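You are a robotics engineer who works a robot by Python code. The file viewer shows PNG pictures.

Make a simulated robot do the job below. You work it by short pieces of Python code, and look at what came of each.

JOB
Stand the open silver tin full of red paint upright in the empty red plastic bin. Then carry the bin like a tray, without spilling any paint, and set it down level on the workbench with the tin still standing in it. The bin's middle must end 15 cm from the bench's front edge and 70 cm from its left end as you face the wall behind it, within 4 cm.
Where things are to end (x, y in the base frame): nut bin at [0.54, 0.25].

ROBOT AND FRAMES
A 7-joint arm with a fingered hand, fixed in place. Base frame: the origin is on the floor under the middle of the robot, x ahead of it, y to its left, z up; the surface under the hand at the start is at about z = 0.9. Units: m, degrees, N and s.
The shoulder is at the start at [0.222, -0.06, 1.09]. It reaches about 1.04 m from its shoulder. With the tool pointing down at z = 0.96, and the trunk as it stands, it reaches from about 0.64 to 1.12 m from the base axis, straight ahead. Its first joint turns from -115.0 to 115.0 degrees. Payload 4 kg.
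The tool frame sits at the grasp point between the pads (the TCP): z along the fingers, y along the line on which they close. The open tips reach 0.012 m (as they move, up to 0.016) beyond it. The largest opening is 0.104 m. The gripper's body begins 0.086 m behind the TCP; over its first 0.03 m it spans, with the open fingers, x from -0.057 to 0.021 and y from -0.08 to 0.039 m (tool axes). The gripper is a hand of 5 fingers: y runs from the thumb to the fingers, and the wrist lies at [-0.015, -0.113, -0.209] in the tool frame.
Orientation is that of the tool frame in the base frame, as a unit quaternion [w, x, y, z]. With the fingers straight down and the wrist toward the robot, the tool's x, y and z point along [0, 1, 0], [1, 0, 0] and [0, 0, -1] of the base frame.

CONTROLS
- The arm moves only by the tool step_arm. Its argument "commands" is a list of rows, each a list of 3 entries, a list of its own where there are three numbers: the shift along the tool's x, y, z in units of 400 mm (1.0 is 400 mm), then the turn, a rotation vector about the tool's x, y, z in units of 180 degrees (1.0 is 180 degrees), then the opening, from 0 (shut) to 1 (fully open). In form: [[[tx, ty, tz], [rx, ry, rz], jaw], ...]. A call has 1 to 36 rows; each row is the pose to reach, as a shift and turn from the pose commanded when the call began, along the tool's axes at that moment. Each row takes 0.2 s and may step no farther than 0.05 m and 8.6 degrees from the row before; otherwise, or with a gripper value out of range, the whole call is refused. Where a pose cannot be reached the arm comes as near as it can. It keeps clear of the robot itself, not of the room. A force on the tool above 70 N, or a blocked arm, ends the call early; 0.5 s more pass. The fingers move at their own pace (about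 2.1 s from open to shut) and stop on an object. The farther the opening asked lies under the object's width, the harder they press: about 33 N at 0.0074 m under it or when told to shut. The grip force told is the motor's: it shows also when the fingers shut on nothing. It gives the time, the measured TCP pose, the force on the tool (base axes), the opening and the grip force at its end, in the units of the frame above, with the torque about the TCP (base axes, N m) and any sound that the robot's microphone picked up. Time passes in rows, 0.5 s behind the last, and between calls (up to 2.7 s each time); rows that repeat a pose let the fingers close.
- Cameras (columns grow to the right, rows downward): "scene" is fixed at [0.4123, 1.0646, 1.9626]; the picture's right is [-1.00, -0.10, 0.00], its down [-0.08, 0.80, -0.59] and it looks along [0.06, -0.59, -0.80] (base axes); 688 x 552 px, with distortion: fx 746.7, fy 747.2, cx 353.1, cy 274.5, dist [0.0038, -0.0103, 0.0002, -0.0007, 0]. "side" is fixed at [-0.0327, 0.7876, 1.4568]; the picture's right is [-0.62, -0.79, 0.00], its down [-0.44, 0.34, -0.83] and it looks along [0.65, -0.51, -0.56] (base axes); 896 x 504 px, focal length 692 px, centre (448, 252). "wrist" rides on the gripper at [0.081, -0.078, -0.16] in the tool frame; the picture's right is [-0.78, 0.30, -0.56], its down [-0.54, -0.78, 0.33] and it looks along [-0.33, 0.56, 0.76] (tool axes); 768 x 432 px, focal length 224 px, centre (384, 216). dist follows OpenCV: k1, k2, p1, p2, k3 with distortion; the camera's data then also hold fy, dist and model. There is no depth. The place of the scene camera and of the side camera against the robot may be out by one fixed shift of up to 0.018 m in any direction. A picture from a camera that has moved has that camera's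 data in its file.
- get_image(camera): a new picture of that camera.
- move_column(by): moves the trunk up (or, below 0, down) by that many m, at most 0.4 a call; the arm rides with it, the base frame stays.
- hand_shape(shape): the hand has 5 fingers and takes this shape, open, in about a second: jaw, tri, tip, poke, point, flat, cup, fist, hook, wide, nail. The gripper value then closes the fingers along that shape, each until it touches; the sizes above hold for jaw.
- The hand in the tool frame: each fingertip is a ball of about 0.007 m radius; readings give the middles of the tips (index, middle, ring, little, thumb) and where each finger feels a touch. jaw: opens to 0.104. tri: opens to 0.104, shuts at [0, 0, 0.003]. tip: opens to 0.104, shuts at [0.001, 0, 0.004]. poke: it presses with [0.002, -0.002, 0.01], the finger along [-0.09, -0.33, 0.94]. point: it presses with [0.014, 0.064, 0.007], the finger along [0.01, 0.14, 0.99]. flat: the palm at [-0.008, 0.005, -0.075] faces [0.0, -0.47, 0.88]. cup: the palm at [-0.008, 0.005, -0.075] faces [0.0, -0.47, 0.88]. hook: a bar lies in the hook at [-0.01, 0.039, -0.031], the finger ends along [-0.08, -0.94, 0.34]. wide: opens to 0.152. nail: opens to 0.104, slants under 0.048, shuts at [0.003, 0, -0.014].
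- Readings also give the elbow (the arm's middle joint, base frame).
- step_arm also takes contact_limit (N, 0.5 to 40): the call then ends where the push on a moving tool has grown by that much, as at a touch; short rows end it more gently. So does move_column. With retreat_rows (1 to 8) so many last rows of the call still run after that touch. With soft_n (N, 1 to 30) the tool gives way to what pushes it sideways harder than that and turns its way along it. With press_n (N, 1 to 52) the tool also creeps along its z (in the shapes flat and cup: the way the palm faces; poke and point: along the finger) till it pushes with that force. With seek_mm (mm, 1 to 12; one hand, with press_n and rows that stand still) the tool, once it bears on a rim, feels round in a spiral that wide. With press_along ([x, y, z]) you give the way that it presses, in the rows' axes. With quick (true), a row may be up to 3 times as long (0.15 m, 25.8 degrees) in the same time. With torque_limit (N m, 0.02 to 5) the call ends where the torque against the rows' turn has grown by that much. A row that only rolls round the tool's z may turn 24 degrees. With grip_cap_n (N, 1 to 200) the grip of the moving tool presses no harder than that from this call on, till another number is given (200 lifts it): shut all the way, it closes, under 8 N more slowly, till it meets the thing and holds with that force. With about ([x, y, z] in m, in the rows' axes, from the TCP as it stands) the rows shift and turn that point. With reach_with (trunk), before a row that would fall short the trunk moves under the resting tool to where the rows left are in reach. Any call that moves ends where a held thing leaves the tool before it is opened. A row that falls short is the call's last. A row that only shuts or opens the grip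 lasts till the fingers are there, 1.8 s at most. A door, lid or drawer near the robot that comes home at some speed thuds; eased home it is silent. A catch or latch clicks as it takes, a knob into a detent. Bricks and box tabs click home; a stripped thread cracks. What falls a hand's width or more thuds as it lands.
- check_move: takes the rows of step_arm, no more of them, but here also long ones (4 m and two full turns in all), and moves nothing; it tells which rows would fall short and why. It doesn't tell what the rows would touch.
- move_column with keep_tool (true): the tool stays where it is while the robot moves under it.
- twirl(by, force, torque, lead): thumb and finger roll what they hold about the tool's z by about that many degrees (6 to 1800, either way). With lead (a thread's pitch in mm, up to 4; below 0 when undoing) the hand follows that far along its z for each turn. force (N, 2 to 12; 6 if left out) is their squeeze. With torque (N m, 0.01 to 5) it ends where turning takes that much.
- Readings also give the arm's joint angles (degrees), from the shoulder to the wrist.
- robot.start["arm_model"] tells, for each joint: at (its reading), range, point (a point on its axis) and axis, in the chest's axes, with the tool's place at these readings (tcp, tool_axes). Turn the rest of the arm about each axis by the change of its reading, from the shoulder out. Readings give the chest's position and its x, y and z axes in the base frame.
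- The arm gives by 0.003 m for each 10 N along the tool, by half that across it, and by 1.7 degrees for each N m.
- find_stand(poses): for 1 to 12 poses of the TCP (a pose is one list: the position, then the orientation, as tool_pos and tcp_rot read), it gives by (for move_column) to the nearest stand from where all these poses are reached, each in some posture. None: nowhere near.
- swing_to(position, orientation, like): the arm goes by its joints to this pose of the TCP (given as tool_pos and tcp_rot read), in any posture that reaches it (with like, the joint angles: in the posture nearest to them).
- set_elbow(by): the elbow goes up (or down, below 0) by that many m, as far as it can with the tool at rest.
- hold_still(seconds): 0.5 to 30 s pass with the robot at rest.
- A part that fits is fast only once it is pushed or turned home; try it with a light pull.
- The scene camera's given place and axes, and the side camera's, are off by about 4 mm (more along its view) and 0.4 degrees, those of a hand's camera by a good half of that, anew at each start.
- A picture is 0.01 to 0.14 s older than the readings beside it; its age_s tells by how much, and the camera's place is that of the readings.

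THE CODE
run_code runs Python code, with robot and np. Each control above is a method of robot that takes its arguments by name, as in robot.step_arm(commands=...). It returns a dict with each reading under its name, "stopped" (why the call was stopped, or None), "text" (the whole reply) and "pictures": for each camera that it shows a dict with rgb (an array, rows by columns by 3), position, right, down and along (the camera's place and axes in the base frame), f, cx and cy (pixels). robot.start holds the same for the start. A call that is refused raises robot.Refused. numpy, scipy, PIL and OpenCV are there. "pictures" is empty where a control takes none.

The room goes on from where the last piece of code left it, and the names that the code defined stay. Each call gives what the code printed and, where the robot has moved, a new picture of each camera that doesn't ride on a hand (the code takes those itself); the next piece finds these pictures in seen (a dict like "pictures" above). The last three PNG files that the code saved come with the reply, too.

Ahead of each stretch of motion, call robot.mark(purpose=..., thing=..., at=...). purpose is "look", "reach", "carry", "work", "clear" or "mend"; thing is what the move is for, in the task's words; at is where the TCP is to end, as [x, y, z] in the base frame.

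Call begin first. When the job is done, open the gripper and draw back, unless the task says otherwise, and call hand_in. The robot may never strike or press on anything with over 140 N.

Request:
begin()

```text
The code runs in /workdir/runs/start0.
time_s: 0.0
tool_pos: [0.4319, 0.4377, 1.1984]
tcp_rot: [0.0, 0.707, 0.707, 0.0]
force: [-0.1, 1.3, 0.4]
ft_torque: [0.0, 0.0, -0.04]
finger_gap: 0.1036
finger_force: 0.1
shape: jaw
fingertips: [[0.0061, 0.0584, 0.0026], [-0.0116, 0.0593, 0.0043], [-0.0278, 0.059, 0.0005], [-0.0434, 0.0571, -0.0186], [0.0, -0.0593, 0.0024]]
joint angles: [-68.7, 11.8, 12.1, 98.0, -42.1, 69.3, 95.4]
elbow: [0.258, 0.0611, 1.4972]
trunk travel left (down, up): [-0.625, 0.285]
chest position: [0.2218, 0.0, 1.09]
chest axes: [[1.0, 0.0, -0.0006], [0.0, 1.0, -0.0005], [0.0006, 0.0005, 1.0]]
at 0 s; pictures: scene, side
```

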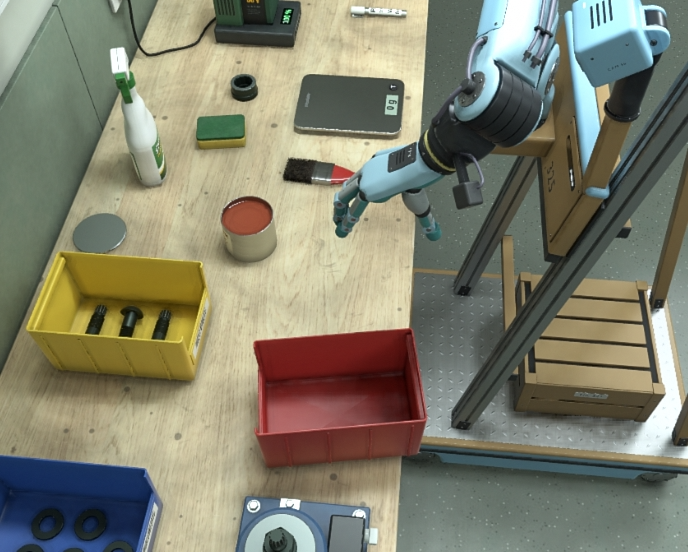

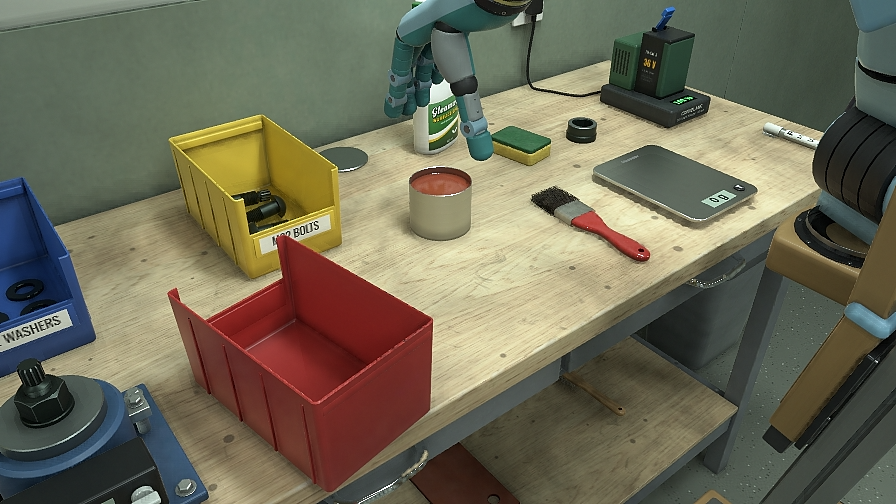

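```python
import json
for k,v in robot.start.items():
    if k not in('pictures',): print(k, ':', v)
from PIL import Image
P={}
for c in ['scene','side','wrist']:
    r=robot.get_image(camera=c)
    p=r['pictures'][c]; P[c]=p
    print(c,{k:v for k,v in p.items() if k!='rgb'})
    im=Image.fromarray(p['rgb']); im=im.resize((im.width*2,im.height*2),Image.LANCZOS); im.save(f'{c}0.png')
print([m for m in dir(robot) if not m.startswith('_')])
```

```text
stopped : None
text : time_s: 0.0
tool_pos: [0.4319, 0.4377, 1.1984]
tcp_rot: [0.0, 0.707, 0.707, 0.0]
force: [-0.1, 1.3, 0.4]
ft_torque: [0.0, 0.0, -0.04]
finger_gap: 0.1036
finger_force: 0.1
shape: jaw
fingertips: [[0.0061, 0.0584, 0.0026], [-0.0116, 0.0593, 0.0043], [-0.0278, 0.059, 0.0005], [-0.0434, 0.0571, -0.0186], [0.0, -0.0593, 0.0024]]
joint angles: [-68.7, 11.8, 12.1, 98.0, -42.1, 69.3, 95.4]
elbow: [0.258, 0.0611, 1.4972]
trunk travel left (down, up): [-0.625, 0.285]
chest position: [0.2218, 0.0, 1.09]
chest axes: [[1.0, 0.0, -0.0006], [0.0, 1.0, -0.0005], [0.0006, 0.0005, 1.0]]
time_s : 0.0
tool_pos : [0.4319, 0.4377, 1.1984]
tcp_rot : [0.0, 0.707, 0.707, 0.0]
force : [-0.1, 1.3, 0.4]
ft_torque : [0.0, 0.0, -0.04]
finger_gap : 0.1036
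finger_force : 0.1
shape : jaw
fingertips : [[0.0061, 0.0584, 0.0026], [-0.0116, 0.0593, 0.0043], [-0.0278, 0.059, 0.0005], [-0.0434, 0.0571, -0.0186], [0.0, -0.0593, 0.0024]]
joint angles : [-68.7, 11.8, 12.1, 98.0, -42.1, 69.3, 95.4]
elbow : [0.258, 0.0611, 1.4972]
trunk travel left (down, up) : [-0.625, 0.285]
chest position : [0.2218, 0.0, 1.09]
chest axes : [[1.0, 0.0, -0.0006], [0.0, 1.0, -0.0005], [0.0006, 0.0005, 1.0]]
arm_model : {'at': [-68.67, 11.83, 12.07, 98.03, -42.09, 69.33, 95.44], 'range': [[-112.0, 112.0], [-18.0, 155.0], [-147.0, 147.0], [2.0, 147.0], [-164.0, 164.0], [-115.0, 115.0], [-172.0, 172.0]], 'point': [[-0.0006, -0.0605, -0.0995], [-0.0007, -0.0605, 0.0005], [0.0087, -0.0363, 0.125], [0.0368, 0.0591, 0.4075], [0.0577, 0.1841, 0.4049], [0.0939, 0.4223, 0.3193], [0.1361, 0.4223, 0.2634]], 'axis': [[0.0006, 0.0005, -1.0], [-0.9315, 0.3638, -0.0004], [0.074, 0.1906, 0.9789], [-0.9854, 0.1651, 0.0423], [0.1417, 0.9316, -0.3348], [-0.7947, -0.0946, -0.5996], [0.6023, 0.0003, -0.7983]], 'slides': [False, False, False, False, False, False, False], 'tcp': [0.2075, 0.4374, 0.1102], 'tool_axes': [[-0.0001, 1.0, 0.0004], [1.0, 0.0001, 0.0005], [0.0005, 0.0004, -1.0]]}
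scene {'position': array([0.4123, 1.0646, 1.9626]), 'right': array([-0.9955, -0.0951,  0.    ]), 'down': array([-0.0765,  0.8008, -0.594 ]), 'along': array([ 0.0565, -0.5913, -0.8045]), 'f': 746.7, 'cx': 353.1, 'cy': 274.5, 'fy': 747.2, 'dist': array([ 0.0038, -0.0103,  0.0002, -0.0007,  0.    ]), 'model': 'radial', 'age_s': 0.098}
side {'position': array([-0.0327,  0.7876,  1.4568]), 'right': array([-0.6165, -0.7873,  0.    ]), 'down': array([-0.4396,  0.3442, -0.8296]), 'along': array([ 0.6532, -0.5115, -0.5584]), 'f': 692.4, 'cx': 448.0, 'cy': 252.0, 'age_s': 0.088}
wrist {'position': array([0.3518, 0.5186, 1.3567]), 'right': array([ 0.2961, -0.7754,  0.5577]), 'down': array([-0.7772, -0.5351, -0.3313]), 'along': array([ 0.5553, -0.3354, -0.761 ]), 'f': 224.2, 'cx': 384.0, 'cy': 216.0, 'age_s': 0.104}
['Refused', 'start']
at 0 s; pictures: scene0.png, side0.png, wrist0.png
```

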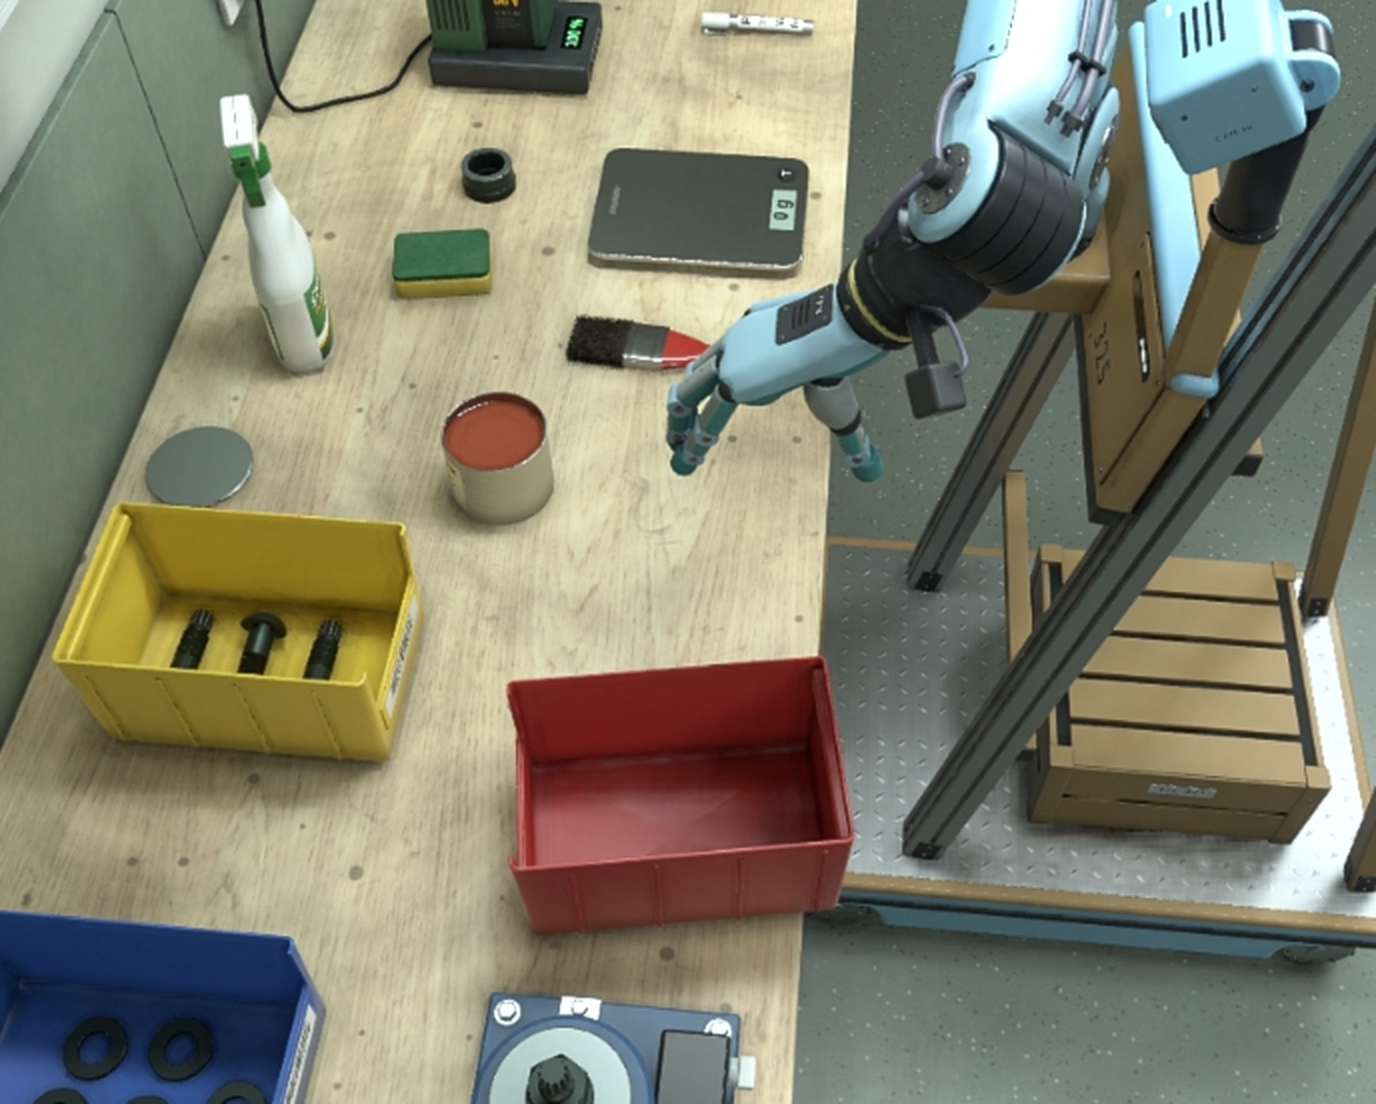

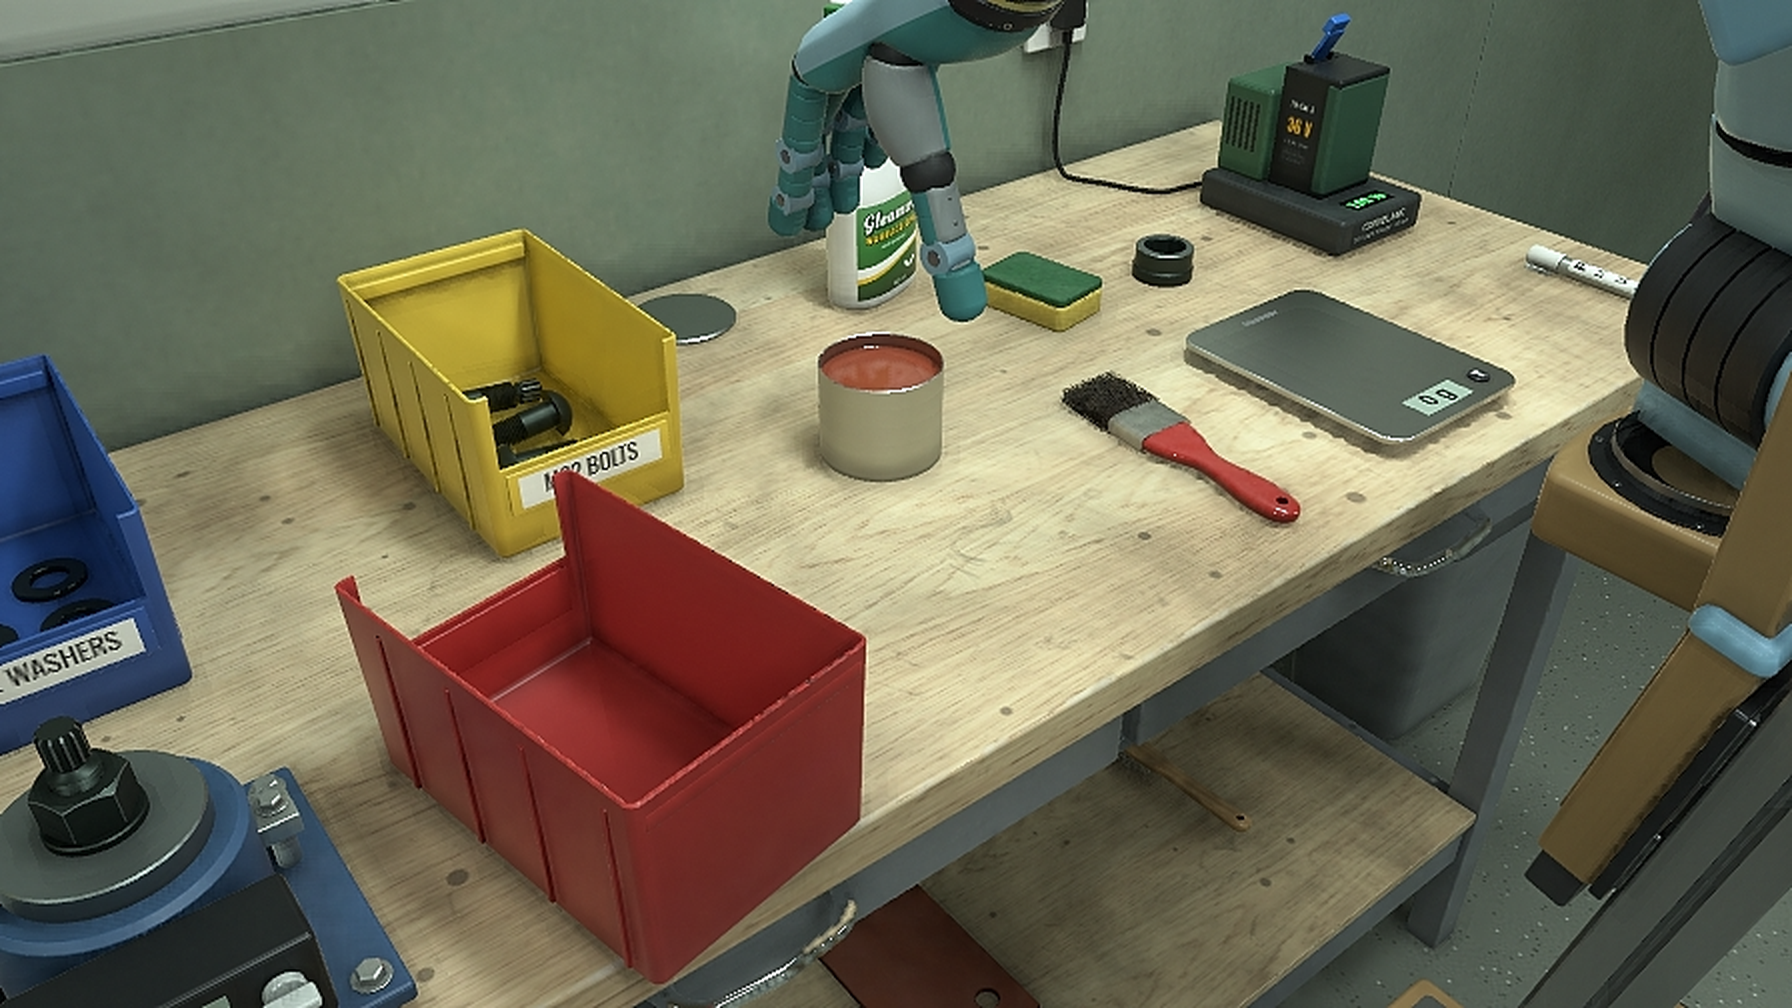

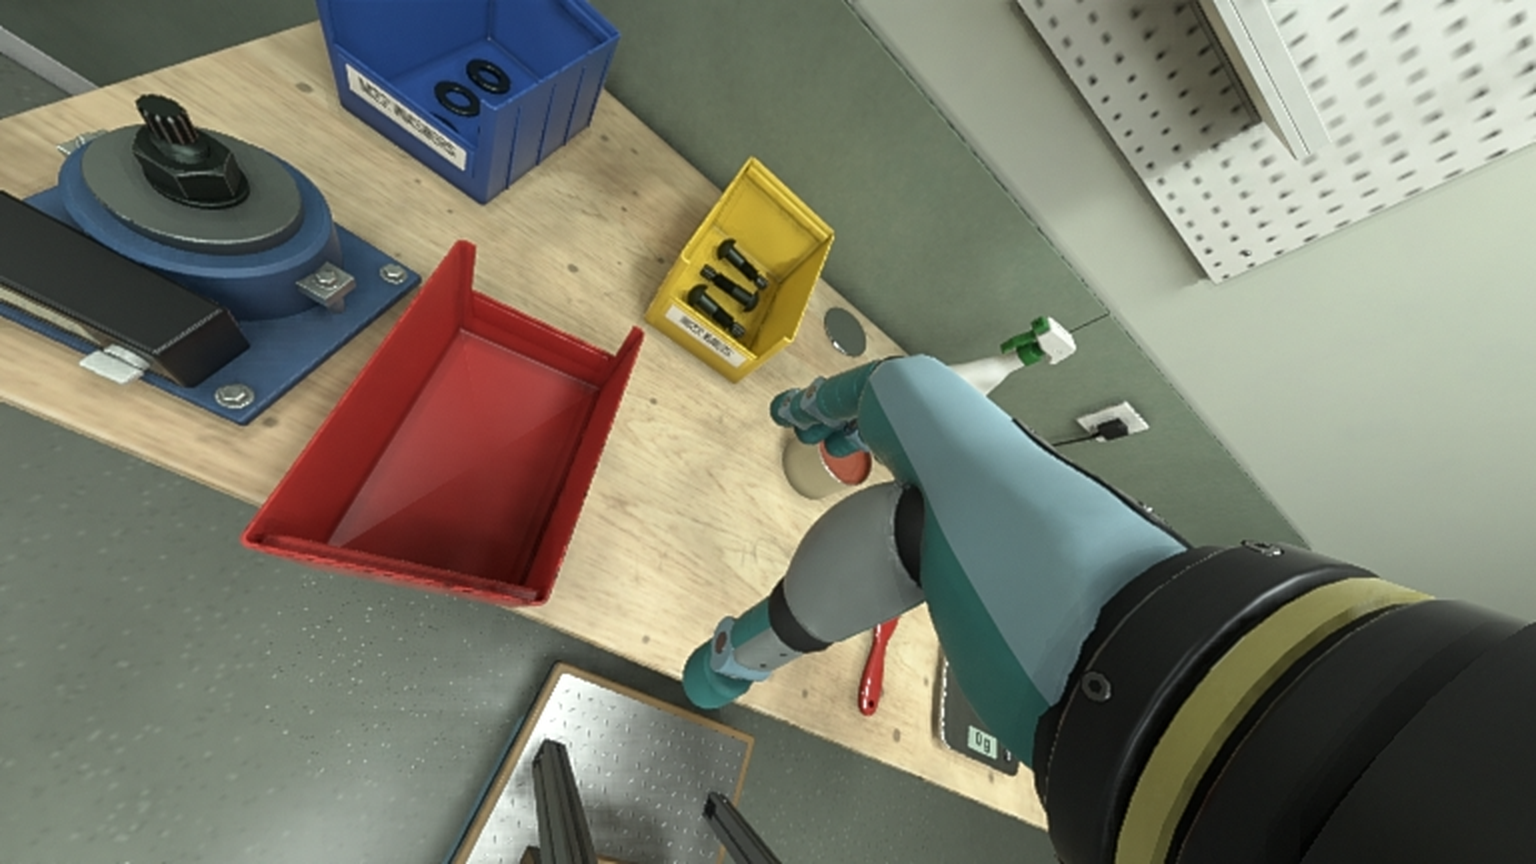

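```python
import cv2
from PIL import ImageDraw
def crop(p,box,s,name,grid=10,pts=None):
    im=Image.fromarray(p['rgb']).crop(box); im=im.resize((im.width*s,im.height*s),Image.BICUBIC)
    d=ImageDraw.Draw(im)
    x0,y0,x1,y1=box
    if grid:
        for x in range((x0//grid+1)*grid,x1,grid):
            X=(x-x0+0.5)*s; d.line([(X,0),(X,8)],fill=(255,255,0)); 
            if x%(2*grid)==0: d.text((X-8,10),str(x),fill=(0,255,255))
        for y in range((y0//grid+1)*grid,y1,grid):
            Y=(y-y0+0.5)*s; d.line([(0,Y),(8,Y)],fill=(255,255,0))
            if y%(2*grid)==0: d.text((10,Y-5),str(y),fill=(0,255,255))
    if pts is not None:
        for (u,v) in pts:
            X=(u-x0+0.5)*s;Y=(v-y0+0.5)*s
            d.ellipse([X-2,Y-2,X+2,Y+2],fill=(0,255,0))
    im.save(name); return im
crop(P['scene'],(235,310,445,485),6,'a.png')
crop(P['side'],(150,220,450,504),4,'b.png')
crop(P['wrist'],(105,105,345,320),5,'c.png')
```

```text
at 0 s; pictures: a.png, b.png, c.png
```

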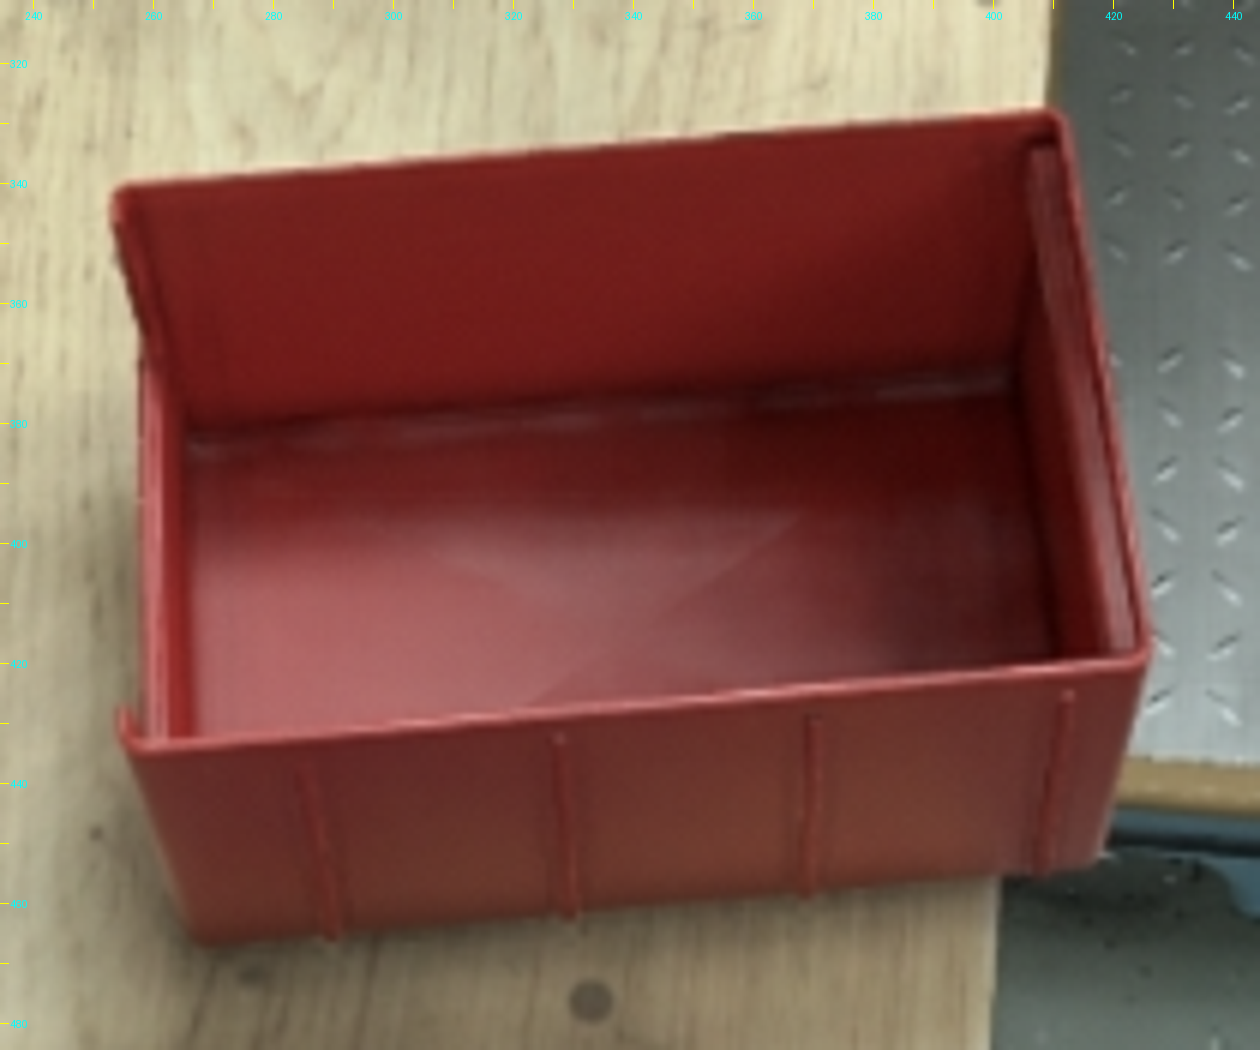

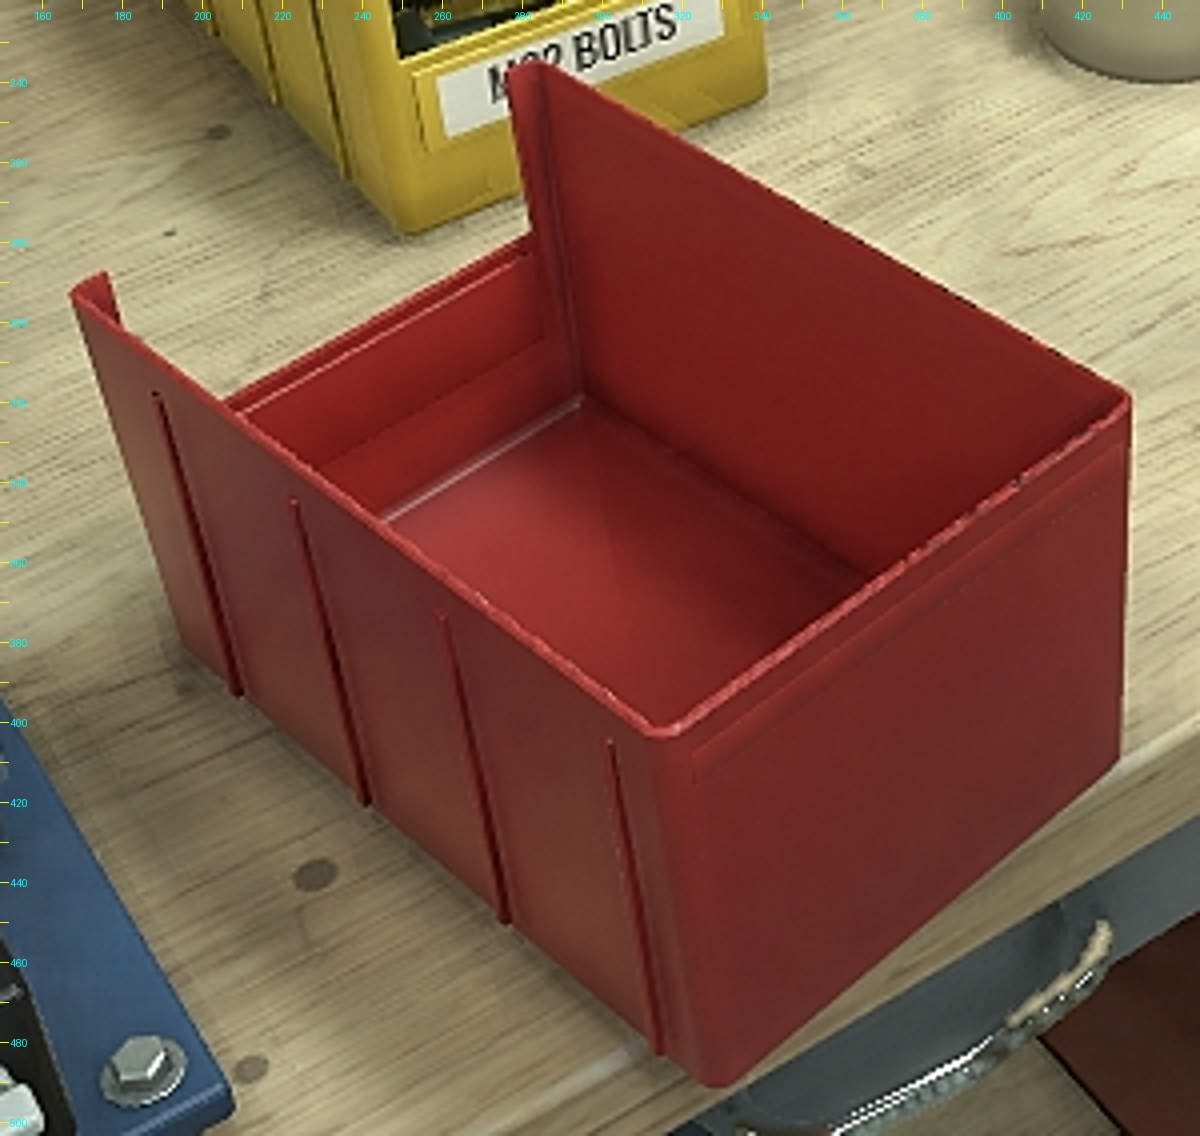

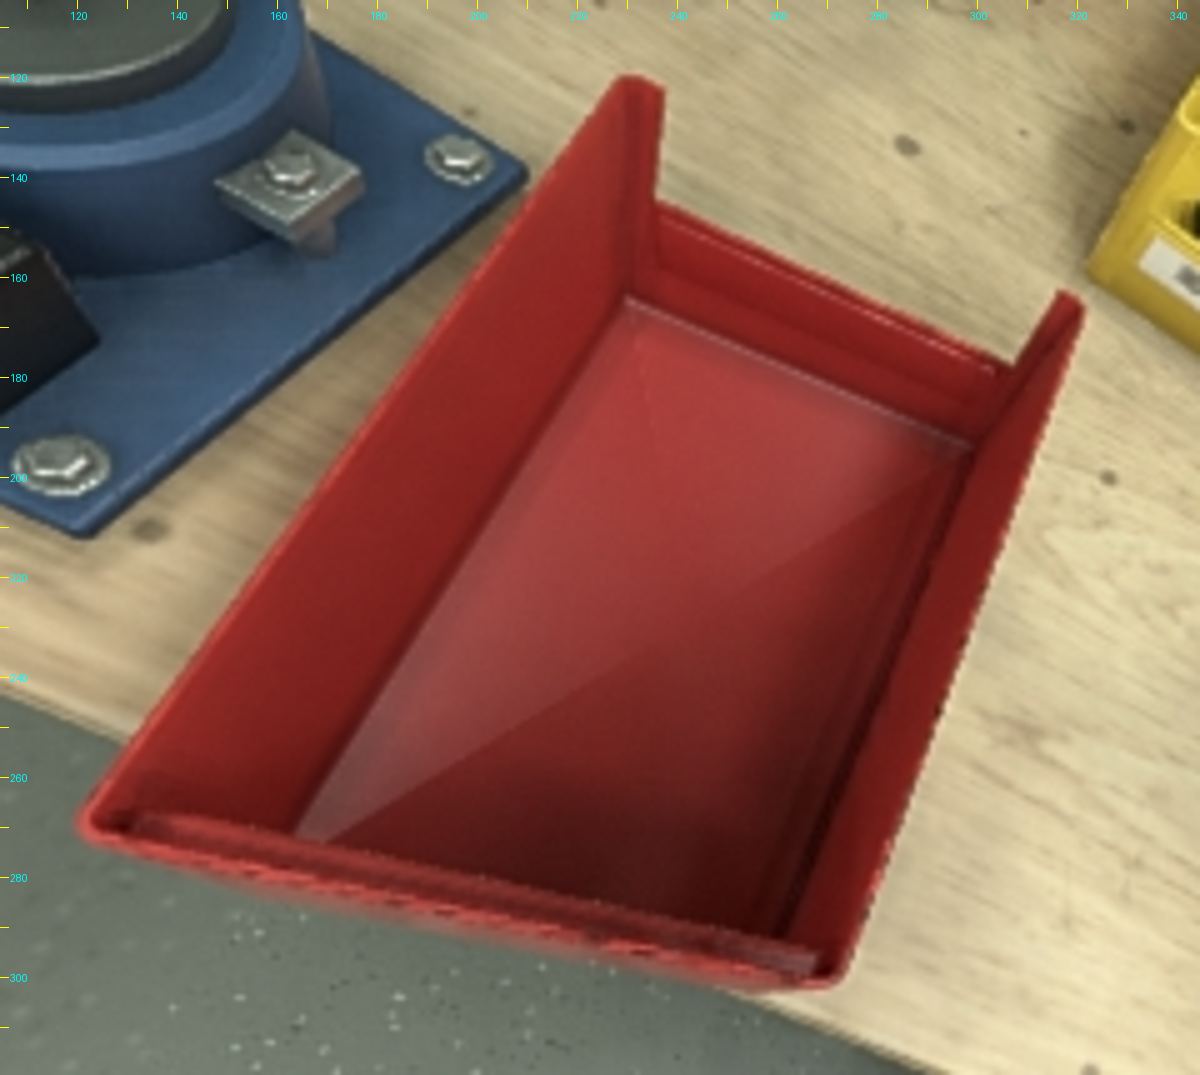

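```python
def ray(p,u,v):
    fy=p.get('fy',p['f'])
    if 'dist' in p:
        K=np.array([[p['f'],0,p['cx']],[0,fy,p['cy']],[0,0,1]])
        x,y=cv2.undistortPoints(np.array([[[u,v]]],float),K,np.array(p['dist'],float))[0,0]
    else: x,y=(u-p['cx'])/p['f'],(v-p['cy'])/fy
    d=x*np.array(p['right'])+y*np.array(p['down'])+np.array(p['along'])
    return np.array(p['position'],float),d/np.linalg.norm(d)
def proj(p,X):
    X=np.atleast_2d(X)-np.array(p['position'])
    x=X@np.array(p['right']);y=X@np.array(p['down']);z=X@np.array(p['along'])
    x=x/z;y=y/z
    if 'dist' in p:
        k1,k2,p1,p2,k3=p['dist'];r2=x*x+y*y;c=1+k1*r2+k2*r2*r2+k3*r2**3
        x,y=x*c+2*p1*x*y+p2*(r2+2*x*x),y*c+p1*(r2+2*y*y)+2*p2*x*y
    return np.stack([p['cx']+p['f']*x,p['cy']+p.get('fy',p['f'])*y],1)
def onz(p,u,v,z):
    o,d=ray(p,u,v);return o+d*(z-o[2])/d[2]
def tri(obs):
    A=np.zeros((3,3));b=np.zeros(3);R=[]
    for p,u,v in obs:
        o,d=ray(p,u,v);M=np.eye(3)-np.outer(d,d);A+=M;b+=M@o;R.append((o,M))
    X=np.linalg.solve(A,b)
    return X,[round(float(np.linalg.norm(M@(X-o))),4) for o,M in R]
np.set_printoptions(precision=4,suppress=True,linewidth=150)
sc,sd,wr=P['scene'],P['side'],P['wrist']
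C={'far_right':[(254.5,341.5),(283,235.5),(320.5,165)],
   'near_right':[(410.5,328.5),(431,318.5),(272,300.5)],
   'near_left':[(425,419.5),(316,402.5),(121,269.5)],
   'far_left':[(256.5,433.5),(168,293),(229.5,120.5)]}
for k,(a,b,c) in C.items():
    print(k,'sc+sd',tri([(sc,*a),(sd,*b)]),'all',tri([(sc,*a),(sd,*b),(wr,*c)]))
print('bottom near left',tri([(sc,417,454),(sd,330,490)]))
print('bottom far left',tri([(sc,267,466.5),(sd,196,381)]))
print('knot',tri([(sc,333,476.5),(sd,228,438),(wr,134,210.5)]),tri([(sc,333,476.5),(sd,228,438)]))
crop(sc,(205,180,295,275),10,'a.png')
crop(sd,(390,150,490,255),10,'b.png')
crop(wr,(370,190,460,265),10,'c.png')
```

```text
far_right sc+sd (array([0.608 , 0.521 , 1.0334]), [0.0048, 0.0048]) all (array([0.6064, 0.5208, 1.0319]), [0.0057, 0.0047, 0.0039])
near_right sc+sd (array([0.3847, 0.4774, 1.0337]), [0.0047, 0.0047]) all (array([0.3842, 0.4773, 1.0338]), [0.0046, 0.0048, 0.0007])
near_left sc+sd (array([0.3572, 0.6187, 1.0323]), [0.0039, 0.0039]) all (array([0.3574, 0.6174, 1.0305]), [0.0035, 0.0045, 0.0014])
far_left sc+sd (array([0.5798, 0.6626, 1.0347]), [0.0049, 0.0049]) all (array([0.5794, 0.6605, 1.0302]), [0.0051, 0.0064, 0.0051])
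bottom near left (array([0.3597, 0.6173, 0.9136]), [0.0034, 0.0034])
bottom far left (array([0.5773, 0.6595, 0.9131]), [0.0055, 0.0055])
knot (array([0.4512, 0.6772, 0.9427]), [0.0277, 0.0023, 0.0261]) (array([0.4793, 0.6648, 0.9124]), [0.0051, 0.0051])
at 0 s; pictures: a.png, b.png, c.png
```

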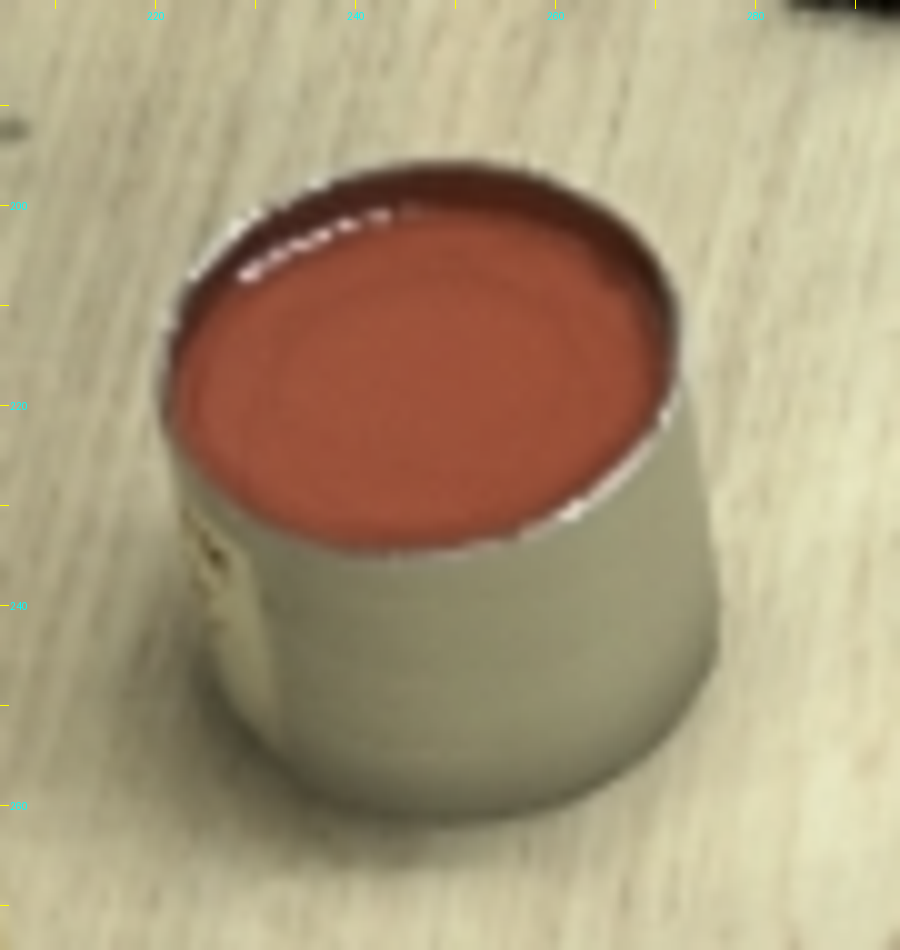

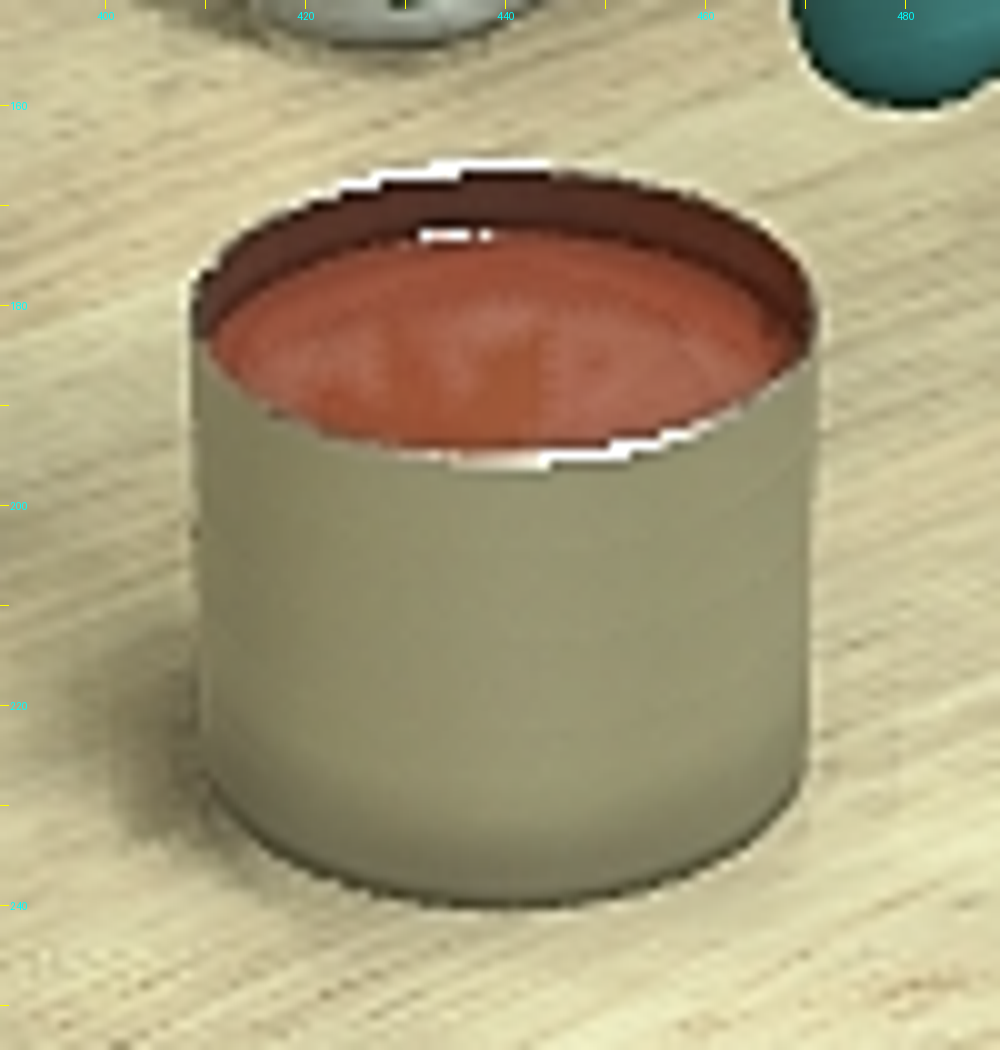

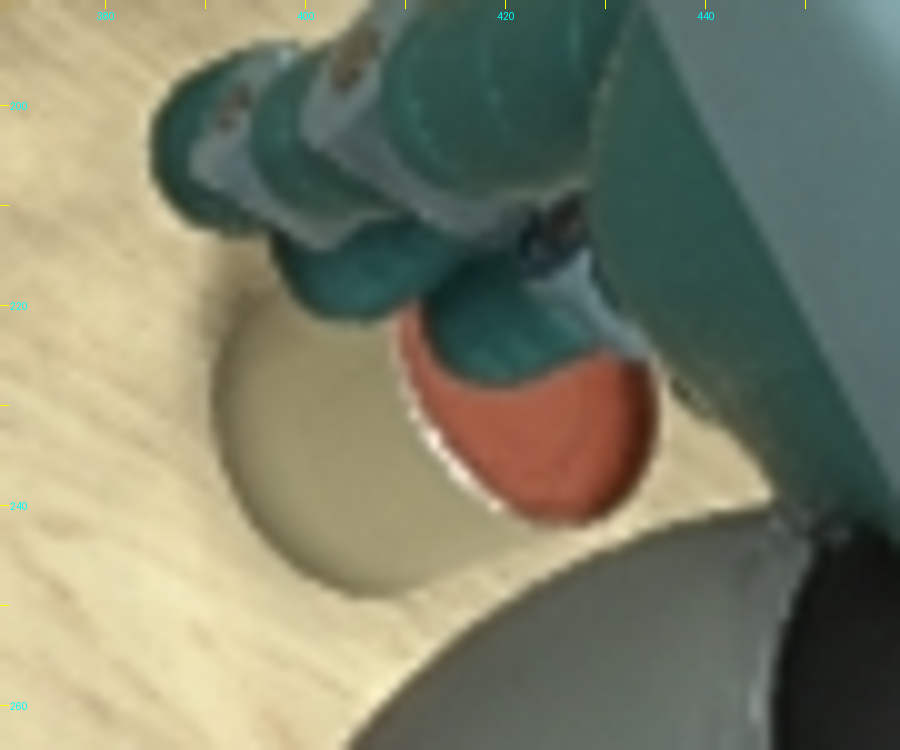

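```python
from scipy.spatial.transform import Rotation as Rot
def qR(q): return Rot.from_quat([q[1],q[2],q[3],q[0]]).as_matrix()
def Rq(R):
    x,y,z,w=Rot.from_matrix(R).as_quat(); return [w,x,y,z]
def tips(r): return np.array(r['tool_pos'])+np.array(r['fingertips'])@qR(r['tcp_rot']).T
T=tips(robot.start);print(T)
crop(sc,(320,150,460,255),8,'a.png',pts=proj(sc,T))
crop(sd,(370,40,510,175),8,'b.png',pts=proj(sd,T))
crop(wr,(320,170,470,370),6,'c.png',pts=proj(wr,T))
```

```text
[[0.4903 0.4438 1.1958]
 [0.4912 0.4261 1.1941]
 [0.4909 0.4099 1.1979]
 [0.489  0.3943 1.217 ]
 [0.3726 0.4377 1.196 ]]
at 0 s; pictures: a.png, b.png, c.png
```

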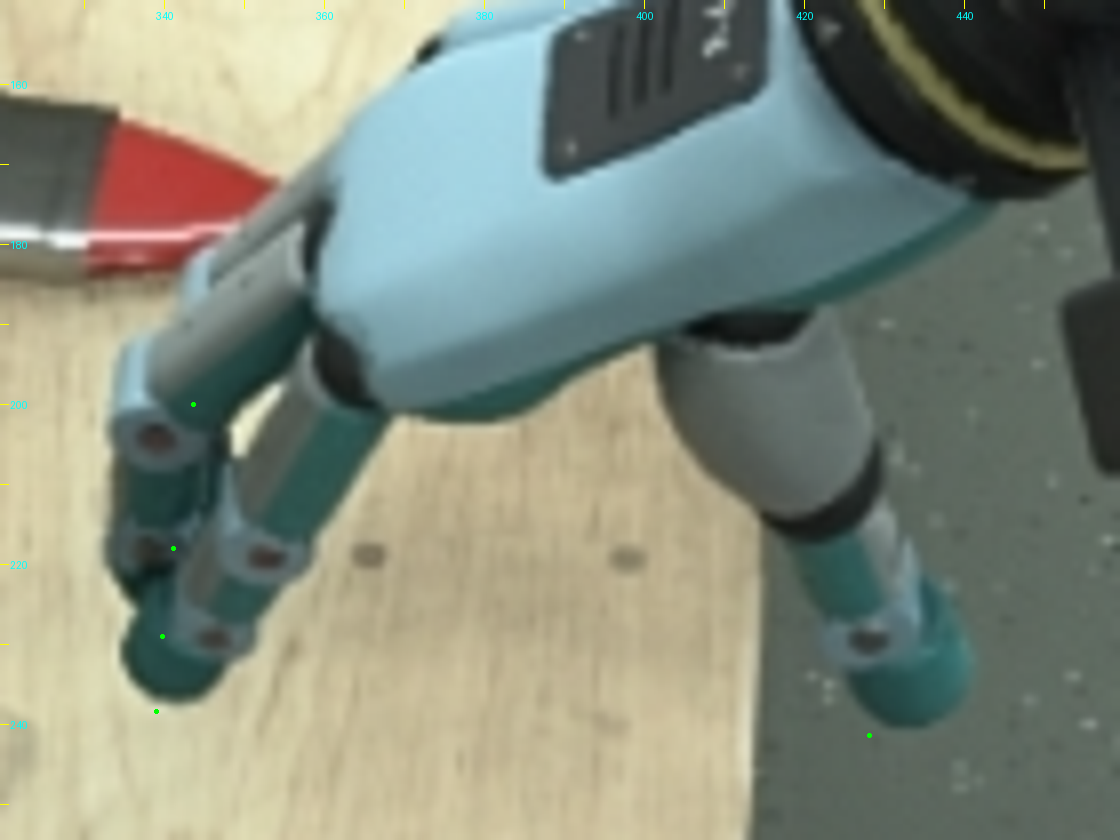

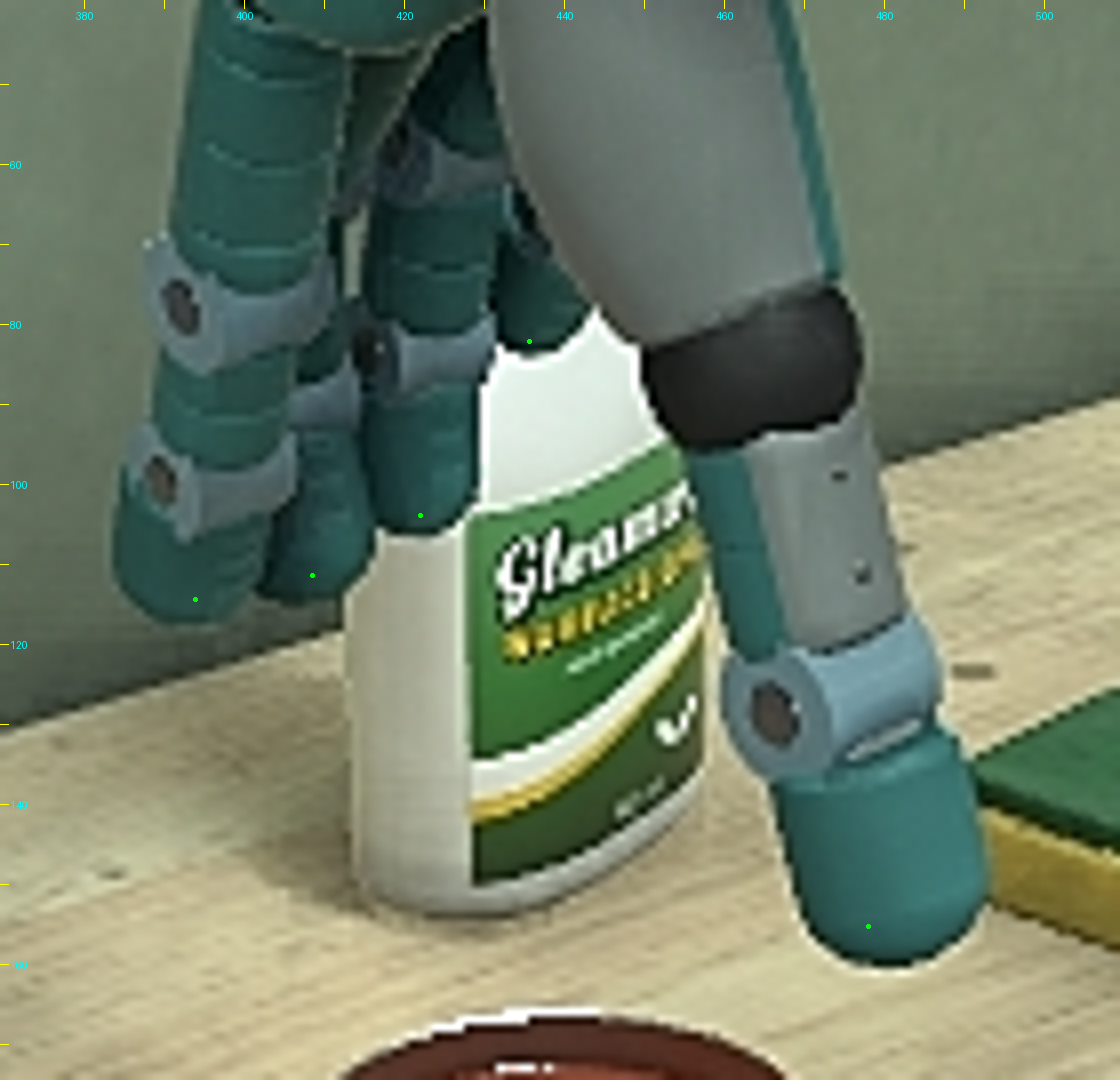

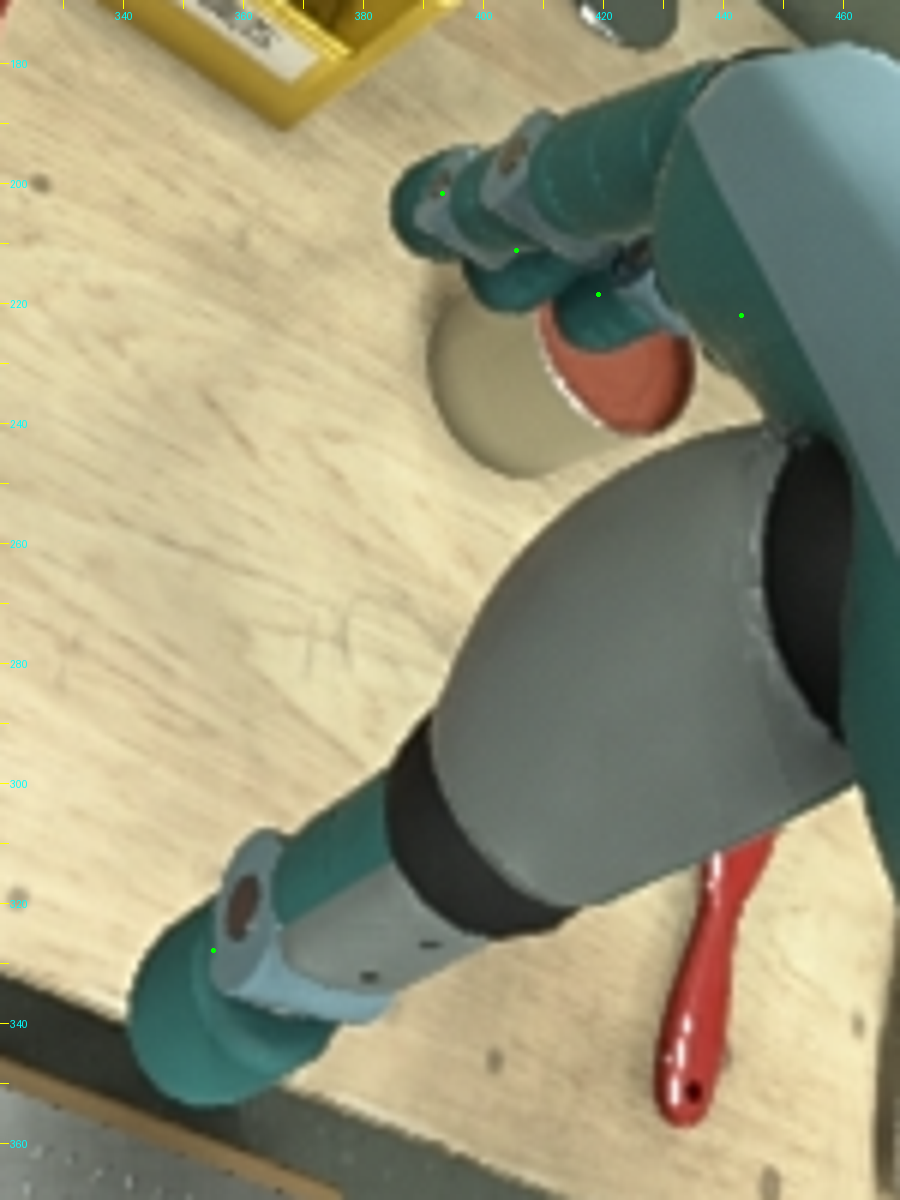

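```python
def rect(p,z,x0=0.3,x1=1.0,y0=-0.1,y1=0.9,res=0.001):
    xs=np.arange(x1,x0,-res);ys=np.arange(y1,y0,-res)
    X,Y=np.meshgrid(xs,ys,indexing='ij')
    uv=proj(p,np.stack([X.ravel(),Y.ravel(),np.full(X.size,z)],1)).astype(np.float32)
    return cv2.remap(p['rgb'],uv[:,0].reshape(X.shape),uv[:,1].reshape(X.shape),cv2.INTER_CUBIC)
for n,p in zip('abc',(sc,sd,wr)):
    im=Image.fromarray(rect(p,0.905));d=ImageDraw.Draw(im)
    for y in np.arange(0,0.9,0.1): d.text(((0.9-y)*1000,2),f'|{y:.1f}',fill=(0,255,255))
    for x in np.arange(0.4,1.0,0.1): d.text((0,(1.0-x)*1000-5),f'-{x:.1f}',fill=(0,255,255))
    im.save(n+'.png')
```

```text
at 0 s; pictures: a.png, b.png, c.png
```

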